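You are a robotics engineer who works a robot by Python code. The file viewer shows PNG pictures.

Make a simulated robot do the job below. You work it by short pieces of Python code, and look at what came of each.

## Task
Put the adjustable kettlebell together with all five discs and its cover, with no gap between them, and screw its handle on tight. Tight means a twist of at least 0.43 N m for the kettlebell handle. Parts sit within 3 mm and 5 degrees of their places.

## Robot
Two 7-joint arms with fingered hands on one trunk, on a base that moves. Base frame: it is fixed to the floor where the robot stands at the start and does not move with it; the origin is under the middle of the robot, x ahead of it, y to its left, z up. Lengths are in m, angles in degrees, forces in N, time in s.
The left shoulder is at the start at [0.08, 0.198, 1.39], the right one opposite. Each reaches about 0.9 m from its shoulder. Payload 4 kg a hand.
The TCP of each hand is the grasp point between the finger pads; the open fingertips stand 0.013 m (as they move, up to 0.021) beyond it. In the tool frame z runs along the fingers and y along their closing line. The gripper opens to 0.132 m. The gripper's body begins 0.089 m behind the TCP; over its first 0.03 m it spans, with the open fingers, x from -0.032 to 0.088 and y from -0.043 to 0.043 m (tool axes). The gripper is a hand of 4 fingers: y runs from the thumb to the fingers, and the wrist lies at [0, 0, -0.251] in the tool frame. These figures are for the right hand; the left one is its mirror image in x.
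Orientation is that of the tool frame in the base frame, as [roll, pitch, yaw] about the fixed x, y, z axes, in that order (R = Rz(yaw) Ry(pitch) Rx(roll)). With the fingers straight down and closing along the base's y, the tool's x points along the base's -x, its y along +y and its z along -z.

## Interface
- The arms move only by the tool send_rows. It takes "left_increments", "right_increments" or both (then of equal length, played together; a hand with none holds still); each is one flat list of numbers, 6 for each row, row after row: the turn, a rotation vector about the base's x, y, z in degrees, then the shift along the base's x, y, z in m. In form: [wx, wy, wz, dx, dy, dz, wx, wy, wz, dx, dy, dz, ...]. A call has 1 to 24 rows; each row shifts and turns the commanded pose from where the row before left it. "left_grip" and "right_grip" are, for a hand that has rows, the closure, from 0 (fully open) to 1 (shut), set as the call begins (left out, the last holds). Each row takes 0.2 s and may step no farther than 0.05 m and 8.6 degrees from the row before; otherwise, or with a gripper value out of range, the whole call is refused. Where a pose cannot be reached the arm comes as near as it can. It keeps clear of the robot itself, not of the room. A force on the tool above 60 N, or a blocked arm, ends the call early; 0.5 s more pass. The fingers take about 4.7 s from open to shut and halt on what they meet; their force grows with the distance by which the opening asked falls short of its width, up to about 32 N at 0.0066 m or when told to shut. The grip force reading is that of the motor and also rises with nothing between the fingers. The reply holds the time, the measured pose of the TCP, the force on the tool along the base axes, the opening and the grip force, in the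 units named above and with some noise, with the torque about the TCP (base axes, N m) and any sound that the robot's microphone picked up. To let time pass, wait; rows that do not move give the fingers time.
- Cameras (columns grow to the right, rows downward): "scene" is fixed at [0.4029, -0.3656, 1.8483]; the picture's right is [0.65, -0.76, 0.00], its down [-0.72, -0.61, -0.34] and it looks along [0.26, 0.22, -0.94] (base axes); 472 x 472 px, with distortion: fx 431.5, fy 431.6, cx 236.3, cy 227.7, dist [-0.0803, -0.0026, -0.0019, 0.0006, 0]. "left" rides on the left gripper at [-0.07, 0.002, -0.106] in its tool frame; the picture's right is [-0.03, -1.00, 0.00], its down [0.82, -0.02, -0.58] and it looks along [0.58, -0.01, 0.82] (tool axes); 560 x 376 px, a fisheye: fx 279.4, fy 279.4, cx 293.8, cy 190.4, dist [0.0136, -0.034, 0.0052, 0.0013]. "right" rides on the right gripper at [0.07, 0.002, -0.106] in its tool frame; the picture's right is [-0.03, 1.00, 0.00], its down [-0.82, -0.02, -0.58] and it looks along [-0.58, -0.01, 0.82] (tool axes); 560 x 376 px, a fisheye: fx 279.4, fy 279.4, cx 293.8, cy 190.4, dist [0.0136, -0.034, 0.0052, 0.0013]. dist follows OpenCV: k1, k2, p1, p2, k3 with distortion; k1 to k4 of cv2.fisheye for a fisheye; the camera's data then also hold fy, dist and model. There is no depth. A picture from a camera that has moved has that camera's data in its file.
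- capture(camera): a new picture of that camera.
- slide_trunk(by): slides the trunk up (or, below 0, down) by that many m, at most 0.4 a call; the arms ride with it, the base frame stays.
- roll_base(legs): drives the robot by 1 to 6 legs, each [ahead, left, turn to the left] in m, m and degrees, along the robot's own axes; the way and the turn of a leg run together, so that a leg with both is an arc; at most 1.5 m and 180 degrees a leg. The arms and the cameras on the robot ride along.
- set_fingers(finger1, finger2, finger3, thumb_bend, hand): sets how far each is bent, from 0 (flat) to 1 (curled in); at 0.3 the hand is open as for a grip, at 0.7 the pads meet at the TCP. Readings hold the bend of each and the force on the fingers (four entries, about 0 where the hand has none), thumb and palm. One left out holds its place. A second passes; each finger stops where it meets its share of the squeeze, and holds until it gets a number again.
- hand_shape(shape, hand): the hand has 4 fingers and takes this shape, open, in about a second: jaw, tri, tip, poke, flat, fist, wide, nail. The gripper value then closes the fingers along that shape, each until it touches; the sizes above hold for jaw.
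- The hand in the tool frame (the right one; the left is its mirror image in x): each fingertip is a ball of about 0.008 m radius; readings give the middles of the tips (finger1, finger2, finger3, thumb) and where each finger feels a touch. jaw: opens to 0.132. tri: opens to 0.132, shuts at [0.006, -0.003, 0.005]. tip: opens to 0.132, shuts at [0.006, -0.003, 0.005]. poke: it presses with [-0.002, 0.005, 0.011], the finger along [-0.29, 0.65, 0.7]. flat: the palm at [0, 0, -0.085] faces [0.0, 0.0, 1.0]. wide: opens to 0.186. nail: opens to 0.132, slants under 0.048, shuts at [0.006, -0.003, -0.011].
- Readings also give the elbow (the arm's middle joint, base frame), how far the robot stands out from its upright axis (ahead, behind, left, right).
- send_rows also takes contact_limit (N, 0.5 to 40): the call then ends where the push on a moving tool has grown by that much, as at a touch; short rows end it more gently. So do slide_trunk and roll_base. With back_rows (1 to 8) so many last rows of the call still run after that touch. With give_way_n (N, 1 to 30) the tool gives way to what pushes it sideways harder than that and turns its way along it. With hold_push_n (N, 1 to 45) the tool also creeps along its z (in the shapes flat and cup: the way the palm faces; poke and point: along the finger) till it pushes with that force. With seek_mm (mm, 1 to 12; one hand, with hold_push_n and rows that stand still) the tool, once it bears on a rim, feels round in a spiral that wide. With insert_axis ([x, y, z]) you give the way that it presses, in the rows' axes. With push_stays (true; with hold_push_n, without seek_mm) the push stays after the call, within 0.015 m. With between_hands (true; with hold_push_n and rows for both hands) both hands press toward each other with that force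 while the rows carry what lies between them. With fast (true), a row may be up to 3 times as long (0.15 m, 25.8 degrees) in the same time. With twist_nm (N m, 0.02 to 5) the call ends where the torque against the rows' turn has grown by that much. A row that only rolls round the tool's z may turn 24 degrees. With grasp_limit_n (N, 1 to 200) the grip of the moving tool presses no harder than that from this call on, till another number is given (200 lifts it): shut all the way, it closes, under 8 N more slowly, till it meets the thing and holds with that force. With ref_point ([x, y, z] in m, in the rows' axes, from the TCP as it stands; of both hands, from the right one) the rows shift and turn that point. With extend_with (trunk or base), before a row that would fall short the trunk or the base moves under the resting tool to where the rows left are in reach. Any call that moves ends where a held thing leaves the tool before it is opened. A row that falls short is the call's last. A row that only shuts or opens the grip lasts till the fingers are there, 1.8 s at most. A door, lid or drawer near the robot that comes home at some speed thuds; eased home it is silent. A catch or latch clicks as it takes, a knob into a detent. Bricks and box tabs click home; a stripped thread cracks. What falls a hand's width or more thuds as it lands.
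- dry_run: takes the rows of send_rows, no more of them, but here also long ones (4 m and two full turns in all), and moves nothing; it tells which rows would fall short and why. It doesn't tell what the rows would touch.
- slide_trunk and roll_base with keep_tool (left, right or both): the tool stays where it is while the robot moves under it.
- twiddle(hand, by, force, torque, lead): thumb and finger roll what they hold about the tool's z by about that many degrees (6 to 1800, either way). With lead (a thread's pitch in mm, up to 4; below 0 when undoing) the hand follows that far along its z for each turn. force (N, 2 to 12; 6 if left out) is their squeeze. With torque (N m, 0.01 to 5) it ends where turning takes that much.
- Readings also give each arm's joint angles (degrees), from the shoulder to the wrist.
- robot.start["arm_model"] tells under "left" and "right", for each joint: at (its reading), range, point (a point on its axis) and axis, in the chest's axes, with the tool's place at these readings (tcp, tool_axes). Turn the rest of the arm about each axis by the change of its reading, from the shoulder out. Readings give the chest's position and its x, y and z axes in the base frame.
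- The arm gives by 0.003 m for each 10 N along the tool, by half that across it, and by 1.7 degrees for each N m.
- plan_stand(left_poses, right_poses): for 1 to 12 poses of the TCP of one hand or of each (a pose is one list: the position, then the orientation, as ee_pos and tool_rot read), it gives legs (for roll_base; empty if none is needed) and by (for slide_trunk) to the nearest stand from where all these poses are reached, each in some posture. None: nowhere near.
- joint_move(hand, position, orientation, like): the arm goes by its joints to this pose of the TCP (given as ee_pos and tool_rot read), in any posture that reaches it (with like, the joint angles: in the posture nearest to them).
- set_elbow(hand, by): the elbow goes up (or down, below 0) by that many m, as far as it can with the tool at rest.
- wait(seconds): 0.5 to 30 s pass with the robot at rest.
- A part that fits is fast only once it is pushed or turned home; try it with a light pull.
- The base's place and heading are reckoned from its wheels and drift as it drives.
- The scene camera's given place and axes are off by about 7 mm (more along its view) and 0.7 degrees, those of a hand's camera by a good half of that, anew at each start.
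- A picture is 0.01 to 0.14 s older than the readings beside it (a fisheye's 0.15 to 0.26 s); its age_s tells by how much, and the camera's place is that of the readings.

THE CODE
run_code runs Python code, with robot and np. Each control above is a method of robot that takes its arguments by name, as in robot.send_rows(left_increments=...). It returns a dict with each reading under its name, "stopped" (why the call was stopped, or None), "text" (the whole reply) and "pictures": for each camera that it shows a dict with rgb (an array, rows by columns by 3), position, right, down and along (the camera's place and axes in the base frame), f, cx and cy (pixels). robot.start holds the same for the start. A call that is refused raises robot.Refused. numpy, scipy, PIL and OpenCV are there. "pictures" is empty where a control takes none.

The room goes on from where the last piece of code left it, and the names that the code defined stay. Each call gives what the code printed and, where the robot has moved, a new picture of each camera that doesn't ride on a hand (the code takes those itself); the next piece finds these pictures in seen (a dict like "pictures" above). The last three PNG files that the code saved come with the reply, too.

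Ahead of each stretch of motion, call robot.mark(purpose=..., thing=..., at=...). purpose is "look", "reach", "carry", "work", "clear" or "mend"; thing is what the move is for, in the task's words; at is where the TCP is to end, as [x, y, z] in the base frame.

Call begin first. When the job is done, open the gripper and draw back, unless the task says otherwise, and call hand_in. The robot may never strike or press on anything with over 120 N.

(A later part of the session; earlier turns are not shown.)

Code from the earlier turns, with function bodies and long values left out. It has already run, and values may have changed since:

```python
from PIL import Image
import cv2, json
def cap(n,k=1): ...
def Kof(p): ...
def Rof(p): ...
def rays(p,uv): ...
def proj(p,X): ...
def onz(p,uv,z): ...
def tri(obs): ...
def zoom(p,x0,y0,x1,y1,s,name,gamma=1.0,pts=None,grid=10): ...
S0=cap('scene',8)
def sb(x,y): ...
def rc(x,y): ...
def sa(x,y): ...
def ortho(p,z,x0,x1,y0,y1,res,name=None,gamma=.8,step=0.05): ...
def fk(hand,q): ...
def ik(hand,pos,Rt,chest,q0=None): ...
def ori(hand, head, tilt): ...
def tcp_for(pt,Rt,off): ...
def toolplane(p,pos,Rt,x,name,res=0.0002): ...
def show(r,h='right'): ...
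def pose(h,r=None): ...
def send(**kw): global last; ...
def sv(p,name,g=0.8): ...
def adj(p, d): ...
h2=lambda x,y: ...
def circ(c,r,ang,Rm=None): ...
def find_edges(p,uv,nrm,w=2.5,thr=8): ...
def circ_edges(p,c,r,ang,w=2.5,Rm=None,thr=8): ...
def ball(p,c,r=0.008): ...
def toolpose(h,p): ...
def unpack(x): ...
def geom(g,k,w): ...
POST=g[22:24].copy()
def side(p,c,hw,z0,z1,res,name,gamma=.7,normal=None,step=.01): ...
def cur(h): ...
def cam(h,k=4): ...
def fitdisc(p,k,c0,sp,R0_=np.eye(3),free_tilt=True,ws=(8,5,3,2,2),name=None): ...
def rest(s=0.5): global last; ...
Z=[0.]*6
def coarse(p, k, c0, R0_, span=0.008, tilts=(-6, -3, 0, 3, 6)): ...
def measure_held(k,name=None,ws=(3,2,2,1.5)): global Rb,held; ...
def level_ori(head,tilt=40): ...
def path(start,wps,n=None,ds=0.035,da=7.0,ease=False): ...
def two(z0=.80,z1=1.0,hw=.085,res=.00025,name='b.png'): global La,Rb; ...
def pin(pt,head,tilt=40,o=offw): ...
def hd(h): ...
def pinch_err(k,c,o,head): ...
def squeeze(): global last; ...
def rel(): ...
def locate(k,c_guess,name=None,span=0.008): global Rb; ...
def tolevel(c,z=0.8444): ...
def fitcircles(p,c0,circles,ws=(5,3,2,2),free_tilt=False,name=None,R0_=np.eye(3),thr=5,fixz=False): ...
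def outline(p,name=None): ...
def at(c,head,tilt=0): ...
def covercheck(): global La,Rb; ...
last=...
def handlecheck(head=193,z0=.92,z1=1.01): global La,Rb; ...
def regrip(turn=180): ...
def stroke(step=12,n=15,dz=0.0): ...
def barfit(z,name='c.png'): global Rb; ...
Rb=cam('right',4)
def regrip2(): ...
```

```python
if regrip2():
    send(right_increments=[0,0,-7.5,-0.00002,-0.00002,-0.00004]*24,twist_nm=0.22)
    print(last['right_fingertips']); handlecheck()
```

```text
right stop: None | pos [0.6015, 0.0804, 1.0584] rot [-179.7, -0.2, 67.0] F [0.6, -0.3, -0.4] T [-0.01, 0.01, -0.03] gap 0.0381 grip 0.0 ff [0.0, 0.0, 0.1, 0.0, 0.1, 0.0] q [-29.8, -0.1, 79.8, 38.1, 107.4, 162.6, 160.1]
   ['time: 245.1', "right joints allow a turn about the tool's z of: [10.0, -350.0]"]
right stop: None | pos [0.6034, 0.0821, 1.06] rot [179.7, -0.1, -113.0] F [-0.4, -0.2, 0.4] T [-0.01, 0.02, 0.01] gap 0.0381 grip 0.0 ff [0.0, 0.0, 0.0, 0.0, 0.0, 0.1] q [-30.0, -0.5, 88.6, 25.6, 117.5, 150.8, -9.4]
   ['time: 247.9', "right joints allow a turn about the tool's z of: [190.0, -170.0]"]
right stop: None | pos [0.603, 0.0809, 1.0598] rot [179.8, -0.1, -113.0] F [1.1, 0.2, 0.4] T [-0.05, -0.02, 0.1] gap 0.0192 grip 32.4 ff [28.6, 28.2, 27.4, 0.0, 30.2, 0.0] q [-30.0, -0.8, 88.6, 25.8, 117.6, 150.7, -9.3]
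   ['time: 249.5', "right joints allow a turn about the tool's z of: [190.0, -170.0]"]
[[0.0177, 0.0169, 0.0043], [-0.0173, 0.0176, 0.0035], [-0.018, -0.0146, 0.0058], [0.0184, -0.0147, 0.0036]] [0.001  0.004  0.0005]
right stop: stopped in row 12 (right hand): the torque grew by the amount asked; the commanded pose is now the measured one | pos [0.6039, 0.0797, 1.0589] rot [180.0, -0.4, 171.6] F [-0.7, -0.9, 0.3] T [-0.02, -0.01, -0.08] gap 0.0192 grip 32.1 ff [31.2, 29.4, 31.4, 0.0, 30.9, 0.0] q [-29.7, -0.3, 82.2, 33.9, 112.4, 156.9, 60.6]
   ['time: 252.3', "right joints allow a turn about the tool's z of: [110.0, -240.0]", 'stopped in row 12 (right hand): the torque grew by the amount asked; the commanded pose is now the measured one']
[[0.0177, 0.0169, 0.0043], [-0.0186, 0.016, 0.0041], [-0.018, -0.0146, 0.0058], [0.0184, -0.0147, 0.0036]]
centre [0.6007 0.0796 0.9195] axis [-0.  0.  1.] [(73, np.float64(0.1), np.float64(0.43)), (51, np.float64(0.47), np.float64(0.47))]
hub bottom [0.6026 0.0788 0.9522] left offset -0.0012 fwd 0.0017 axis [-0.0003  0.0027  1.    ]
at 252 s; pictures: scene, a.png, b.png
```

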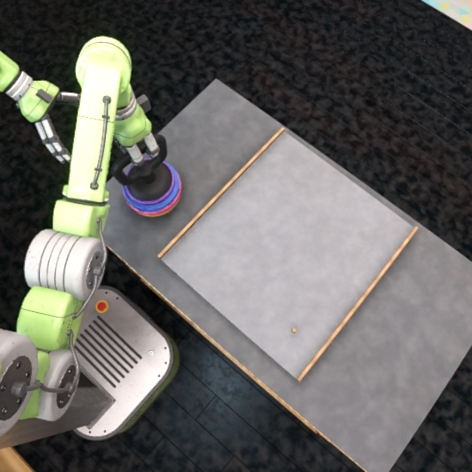

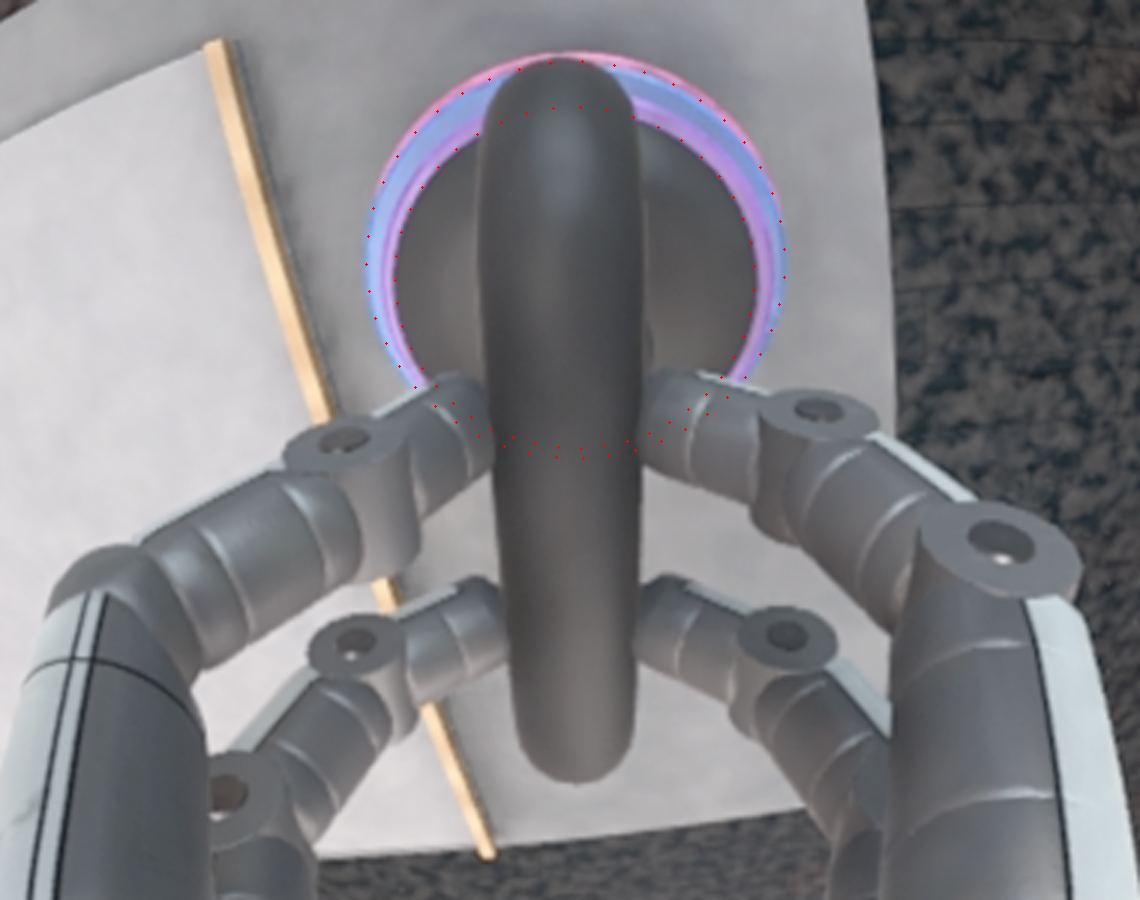

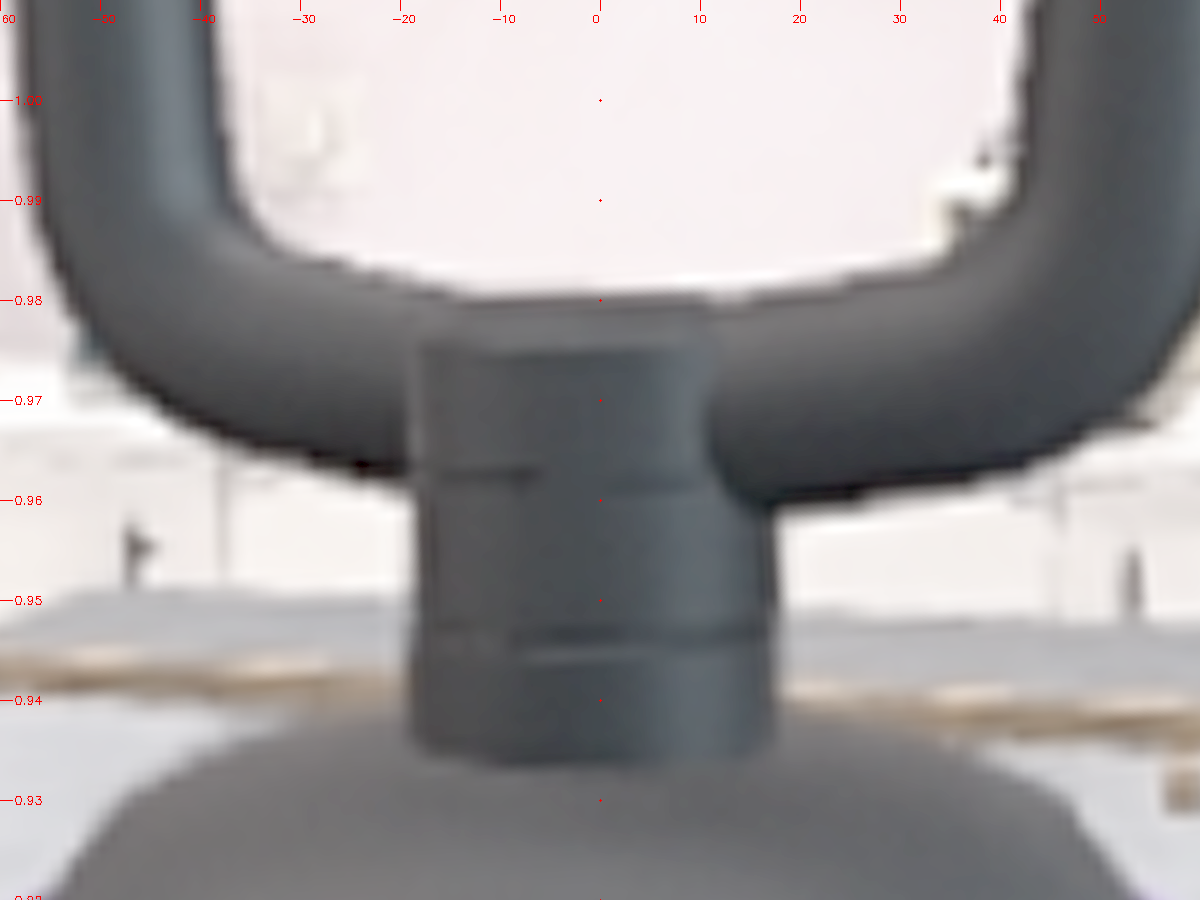

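```python
Lpre=cam('left',8); Spre=cap('scene',6)
for i in range(20):
    last=robot.send_rows(right_increments=[0,0,-1.2,0,0,0]*(3 if last['right_ft_torque'][2]<0.35 else 2 if last['right_ft_torque'][2]<0.48 else 1),twist_nm=0.8-max(0,last['right_ft_torque'][2]))
    print(last['right_tool_rot'][2],last['right_ft_torque'],last['right_ft_force'],last['right_finger forces'],last['stopped'],[l for l in last['text'].split('\n') if 'sound' in l or 'hear' in l])
    if last['right_ft_torque'][2]>=0.58 or last['stopped']: break
rest(); show(last); print(last['text'][-400:]); print(last['right_fingertips']); handlecheck()
```

```text
168.4 [0.02, 0.02, 0.14] [1.1, -2.7, -0.2] [29.3, 31.4, 29.7, 0.1, 33.3, 0.0] None []
164.9 [0.02, 0.06, 0.26] [-1.3, -1.4, 1.7] [28.9, 32.1, 28.9, 0.0, 34.1, 0.1] None []
161.1 [-0.04, 0.04, 0.16] [-1.5, -0.4, 0.0] [29.3, 31.5, 29.5, 0.0, 33.1, 0.0] None []
157.7 [-0.04, -0.01, 0.14] [-1.8, -1.4, 0.4] [29.5, 30.6, 30.4, 0.0, 31.6, 0.0] None []
154.0 [-0.03, -0.01, 0.19] [-2.7, -1.5, -0.7] [29.3, 30.4, 30.5, 0.1, 32.3, 0.0] None []
150.1 [-0.04, 0.0, 0.1] [-0.4, -3.5, -0.1] [29.6, 30.1, 31.0, 0.0, 32.0, 0.1] None []
146.7 [-0.05, 0.04, 0.09] [-3.1, -4.6, 0.0] [29.2, 29.8, 31.2, 0.0, 32.5, 0.0] None []
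143.3 [0.01, -0.03, 0.22] [-3.0, -4.1, -0.2] [28.4, 30.1, 30.9, 0.0, 33.2, 0.0] None []
139.8 [0.03, 0.0, 0.24] [-0.5, -4.1, 1.0] [28.7, 30.6, 30.5, 0.0, 33.4, 0.0] None []
136.4 [-0.01, -0.02, 0.28] [-4.1, -3.7, 0.5] [28.3, 30.8, 30.5, 0.0, 33.4, 0.1] None []
132.4 [-0.02, -0.03, 0.31] [-4.0, -4.1, -0.2] [27.5, 30.8, 30.0, 0.0, 33.6, 0.0] None []
129.0 [0.0, 0.0, 0.36] [-2.4, -4.2, 0.0] [27.7, 31.4, 29.6, 0.1, 34.2, 0.0] None []
126.7 [0.02, 0.03, 0.39] [-3.6, -2.9, 0.3] [27.4, 31.3, 29.6, 0.0, 34.4, 0.1] None []
124.6 [-0.01, 0.03, 0.44] [-3.9, -3.2, -0.1] [27.3, 31.7, 29.7, 0.1, 34.4, 0.0] None []
122.4 [0.0, 0.03, 0.48] [-3.1, -2.7, 0.5] [27.5, 31.8, 29.4, 0.0, 34.6, 0.1] None []
121.1 [0.02, -0.02, 0.52] [-0.1, -0.2, -0.3] [28.2, 32.8, 29.1, 0.0, 34.0, 0.0] None []
120.0 [0.03, 0.06, 0.56] [-4.0, -2.8, 1.0] [27.6, 32.2, 29.4, 0.1, 35.2, 0.2] None []
118.8 [0.0, 0.02, 0.54] [-5.9, -3.8, -0.3] [27.0, 32.0, 29.4, 0.0, 35.4, 0.0] None []
117.3 [0.05, 0.02, 0.61] [-3.2, -5.1, 0.8] [27.0, 32.5, 29.0, 0.0, 35.5, 0.0] None []
right stop: None | pos [0.6025, 0.0793, 1.0602] rot [-179.7, -0.2, 117.3] F [-2.6, -5.0, 0.0] T [-0.01, 0.03, 0.58] gap 0.0202 grip 32.0 ff [27.0, 32.6, 29.1, 0.0, 35.3, 0.0] q [-29.7, -0.7, 82.0, 34.2, 113.4, 155.9, 115.7]
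18, -0.0098, 0.0033], [0.0198, -0.0116, 0.004]]
right_joint angles: [-29.7, -0.7, 82.0, 34.2, 113.4, 155.9, 115.7]
right_elbow: [0.347, -0.0637, 1.2101]
trunk travel left (down, up): [-0.776, 0.064]
robot x, y, heading: [0.1224, 0.0449, 0.4]
stands out: [0.545, 0.275, 0.439, 0.29]
chest position: [0.1234, 0.0468, 1.3697]
chest axes: [[1.0, 0.0024, -0.0014], [-0.0024, 1.0, 0.0], [0.0014, 0.0, 1.0]]
[[0.0181, 0.0147, 0.0039], [-0.0171, 0.0166, 0.0043], [-0.0183, -0.0149, 0.004], [0.0181, -0.0163, 0.0042]]
centre [0.6021 0.0815 0.9195] axis [0. 0. 1.] [(67, np.float64(0.42), np.float64(0.5)), (62, np.float64(0.47), np.float64(0.47))]
hub bottom [0.6026 0.0793 0.9508] left offset -0.0022 fwd 0.0000 axis [0.0027 0.0018 1.    ]
at 267 s; pictures: scene, a.png, b.png
```

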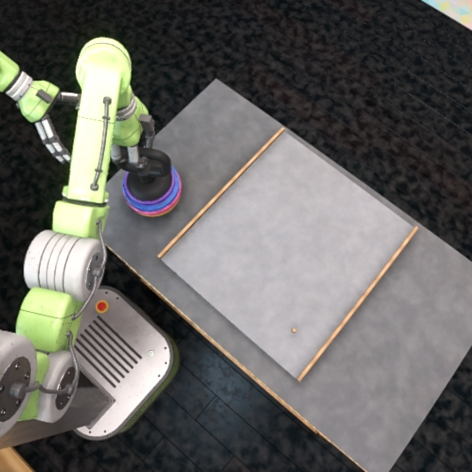

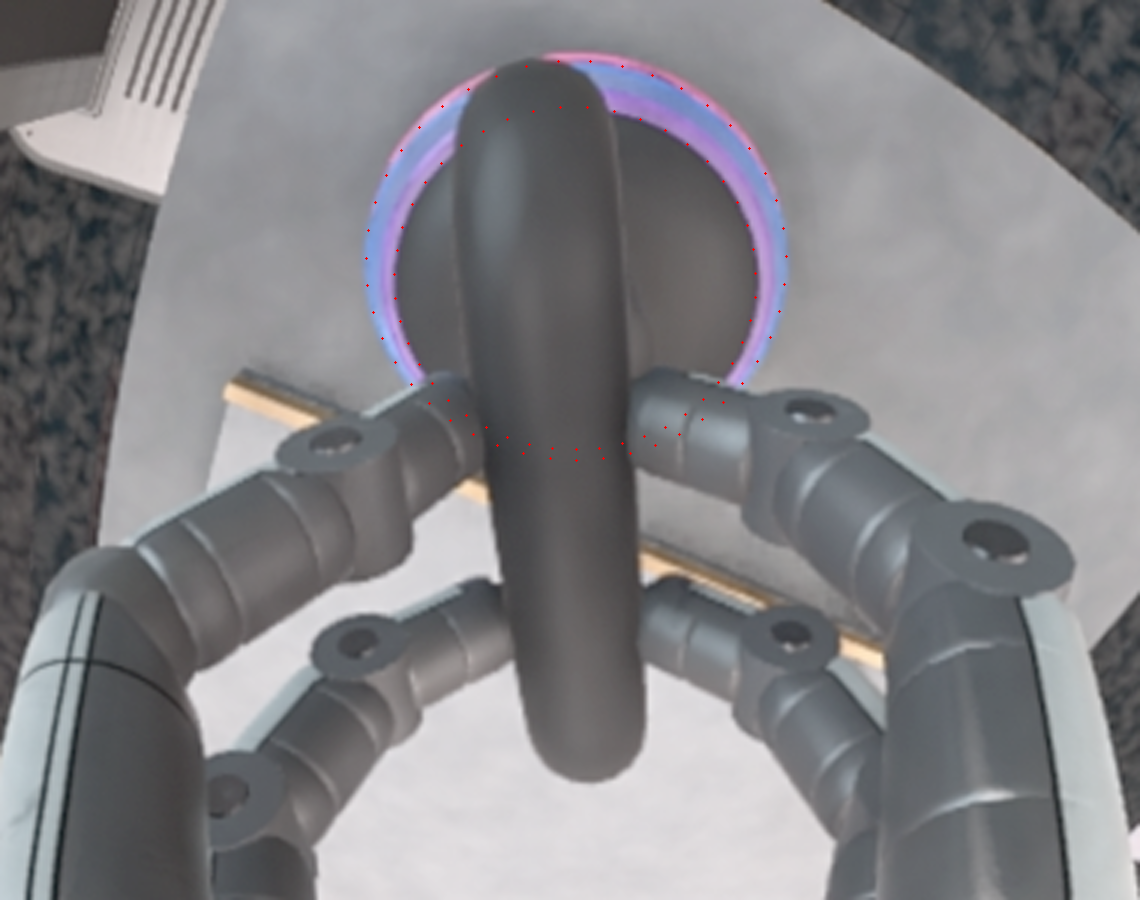

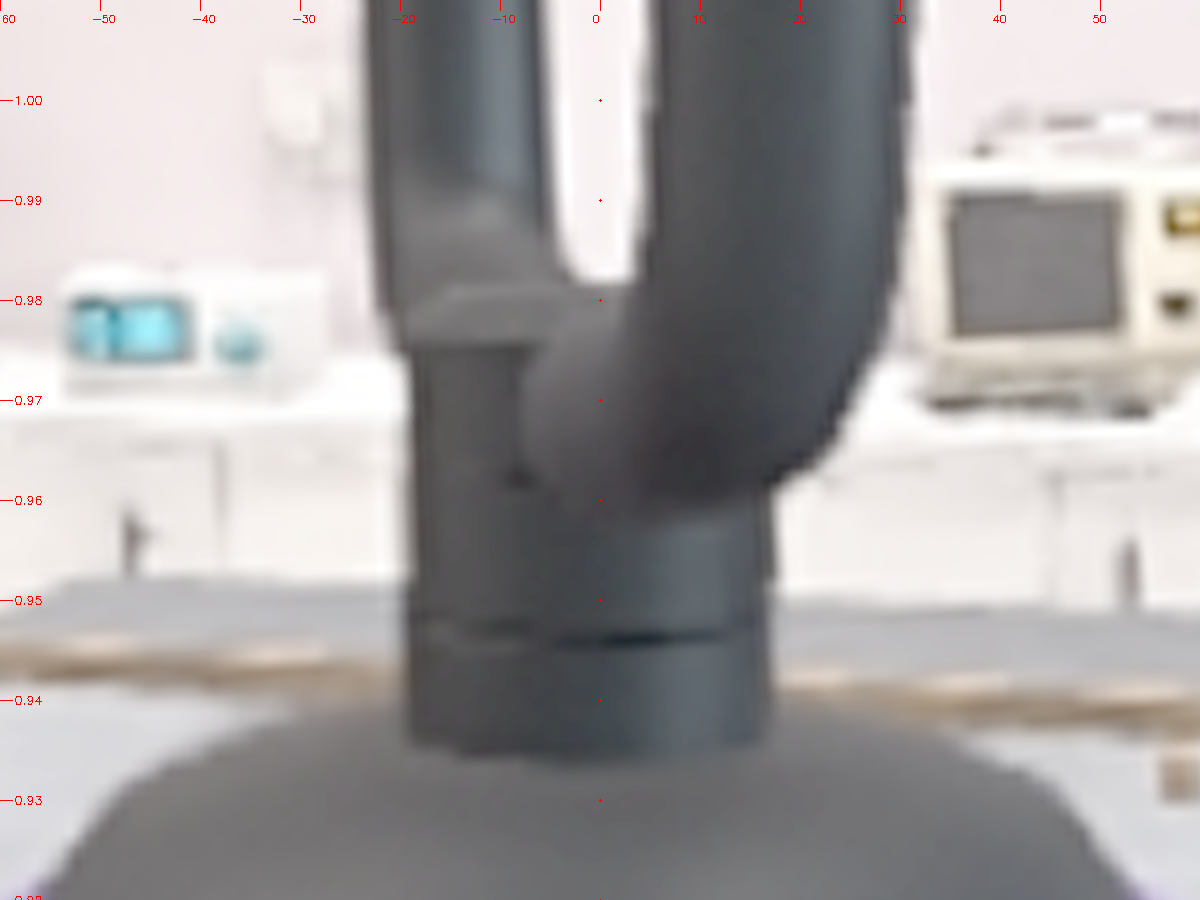

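```python
send(right_increments=[0,0,-1.4,0,0,0]*5+Z*2,twist_nm=0.25)
print(last['right_fingertips'])
```

```text
right stop: None | pos [0.6024, 0.0794, 1.0603] rot [-179.9, -0.4, 110.9] F [-1.6, -5.2, 0.2] T [0.03, -0.02, 0.78] gap 0.0201 grip 32.3 ff [26.5, 33.7, 28.2, 0.0, 36.0, 0.1] q [-29.7, -1.1, 82.7, 33.9, 114.3, 155.0, 123.0]
   ['time: 269.4', "right joints allow a turn about the tool's z of: [50.0, -300.0]"]
[[0.0181, 0.0147, 0.0039], [-0.0171, 0.0166, 0.0043], [-0.0183, -0.0149, 0.004], [0.018, -0.017, 0.0043]]
at 269 s; pictures: scene
```

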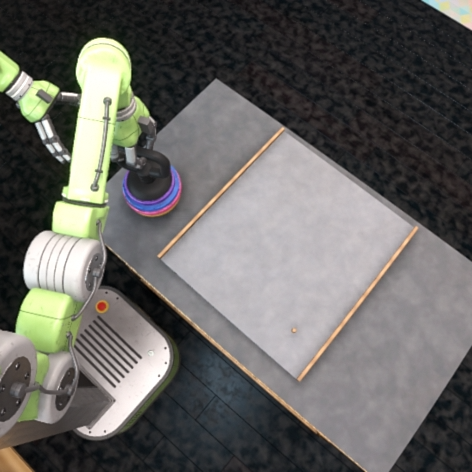

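```python
robot.mark(purpose='clear',thing='kettlebell handle',at=[0.68,-0.14,1.088])
send(right_increments=Z,right_grip=1-0.05/0.186)
p0=cur('right')
rows=path(p0,[(p0[0]+[0.004,-0.009,0.026],p0[1]),((0.68,-0.14,1.088),p0[1])],ds=.03,ease=True)+Z*2
d=robot.dry_run(right_increments=rows)['text']; print(d)
if d.startswith('every') and max(last['right_finger forces'])<1.5:
    send(right_increments=rows,right_grip=1-0.12/0.186)
La=cam('left',8); side(La,POST,.1,.79,1.09,.00028,'b.png',.65)
Sf=cap('scene',6); Image.fromarray(np.hstack([cv2.resize(p['rgb'][100:400,100:430],None,fx=2.4,fy=2.4,interpolation=cv2.INTER_CUBIC) for p in(S0,Sf)])).save('a.png')
```

```text
right stop: None | pos [0.6032, 0.0795, 1.0586] rot [-179.8, -0.4, 110.9] F [0.5, 0.6, 0.0] T [0.01, -0.01, -0.01] gap 0.0512 grip 0.1 ff [0.1, 0.1, 0.0, 0.0, 0.0, 0.0] q [-29.6, -1.0, 82.7, 33.8, 114.2, 155.2, 122.9]
   ['time: 271.2', "right joints allow a turn about the tool's z of: [50.0, -300.0]"]
every row is in reach
right fingertips at the last pose, as now bent (base frame): [[0.705, -0.111, 1.083], [0.717, -0.145, 1.083], [0.655, -0.167, 1.083], [0.643, -0.132, 1.083]]
right stop: None | pos [0.6813, -0.1399, 1.0908] rot [-179.9, -0.4, 109.5] F [0.4, 0.0, 0.5] T [-0.05, 0.01, 0.01] gap 0.1201 grip 0.1 ff [0.0, 0.0, 0.0, 0.0, 0.1, 0.0] q [-0.9, 6.9, 88.6, 19.0, 115.7, 153.2, 97.1]
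   ['time: 274.2', "right joints allow a turn about the tool's z of: [80.0, -270.0]"]
at 274 s; pictures: scene, b.png, a.png
```

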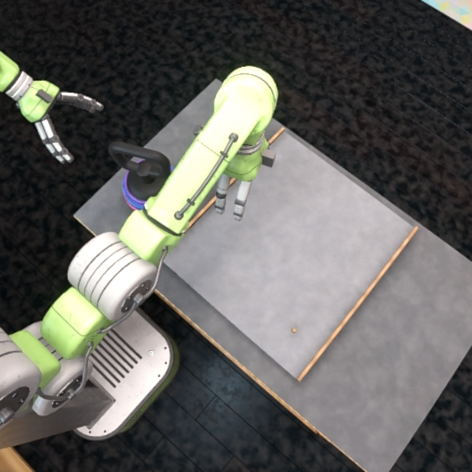

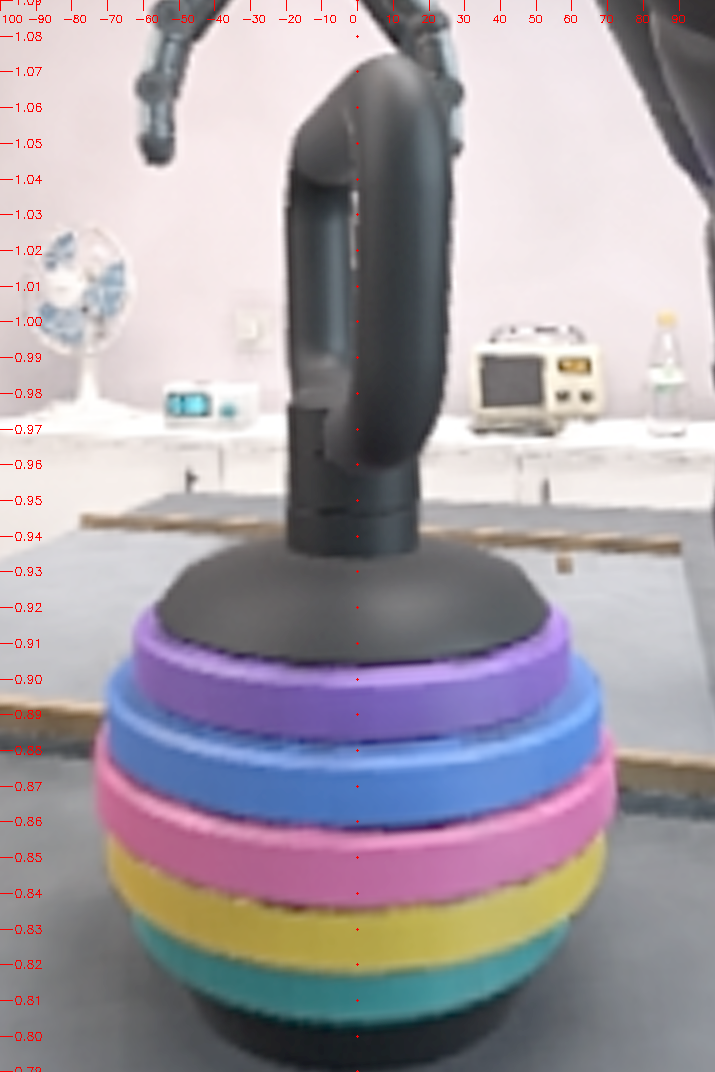

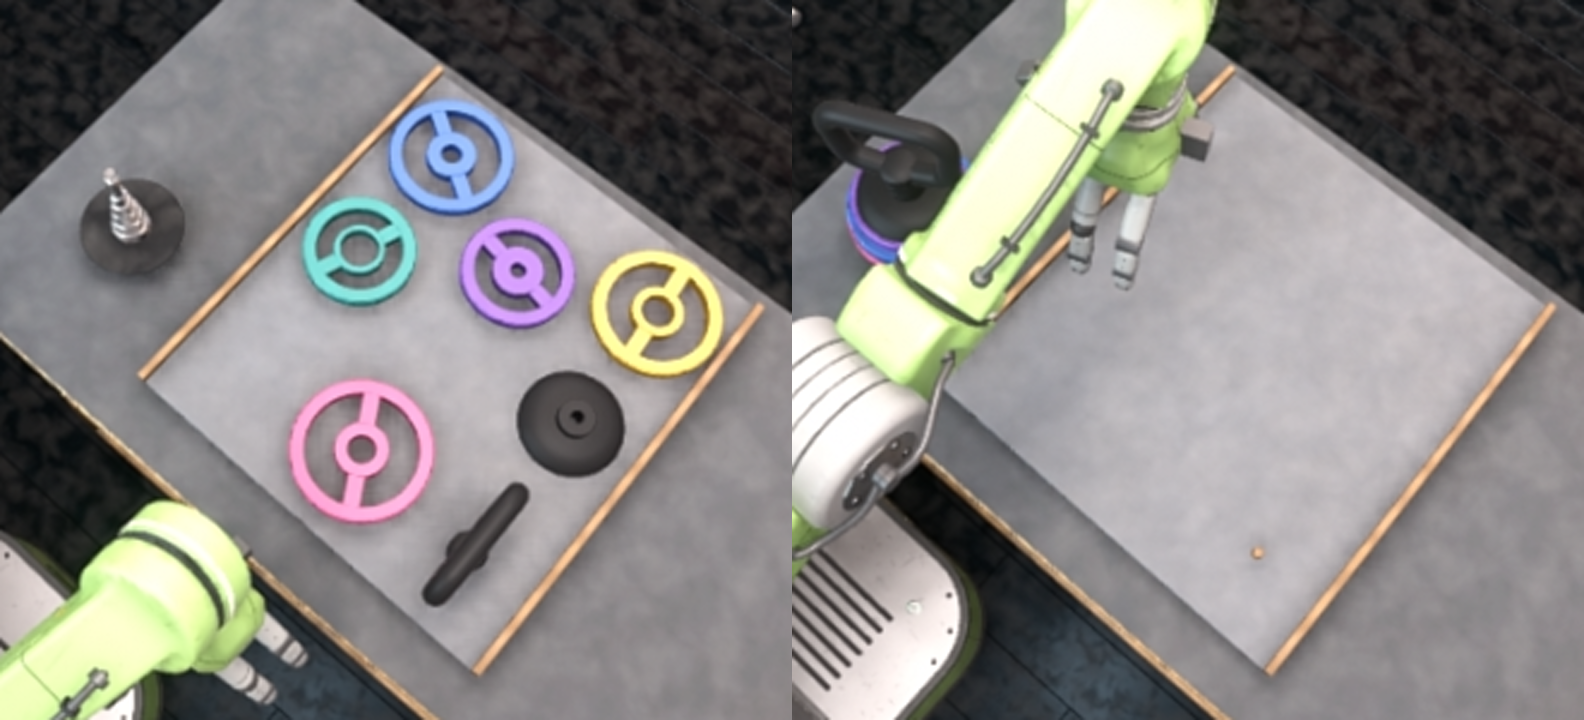

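Request:
hand_in()

```text
Handed in.
```

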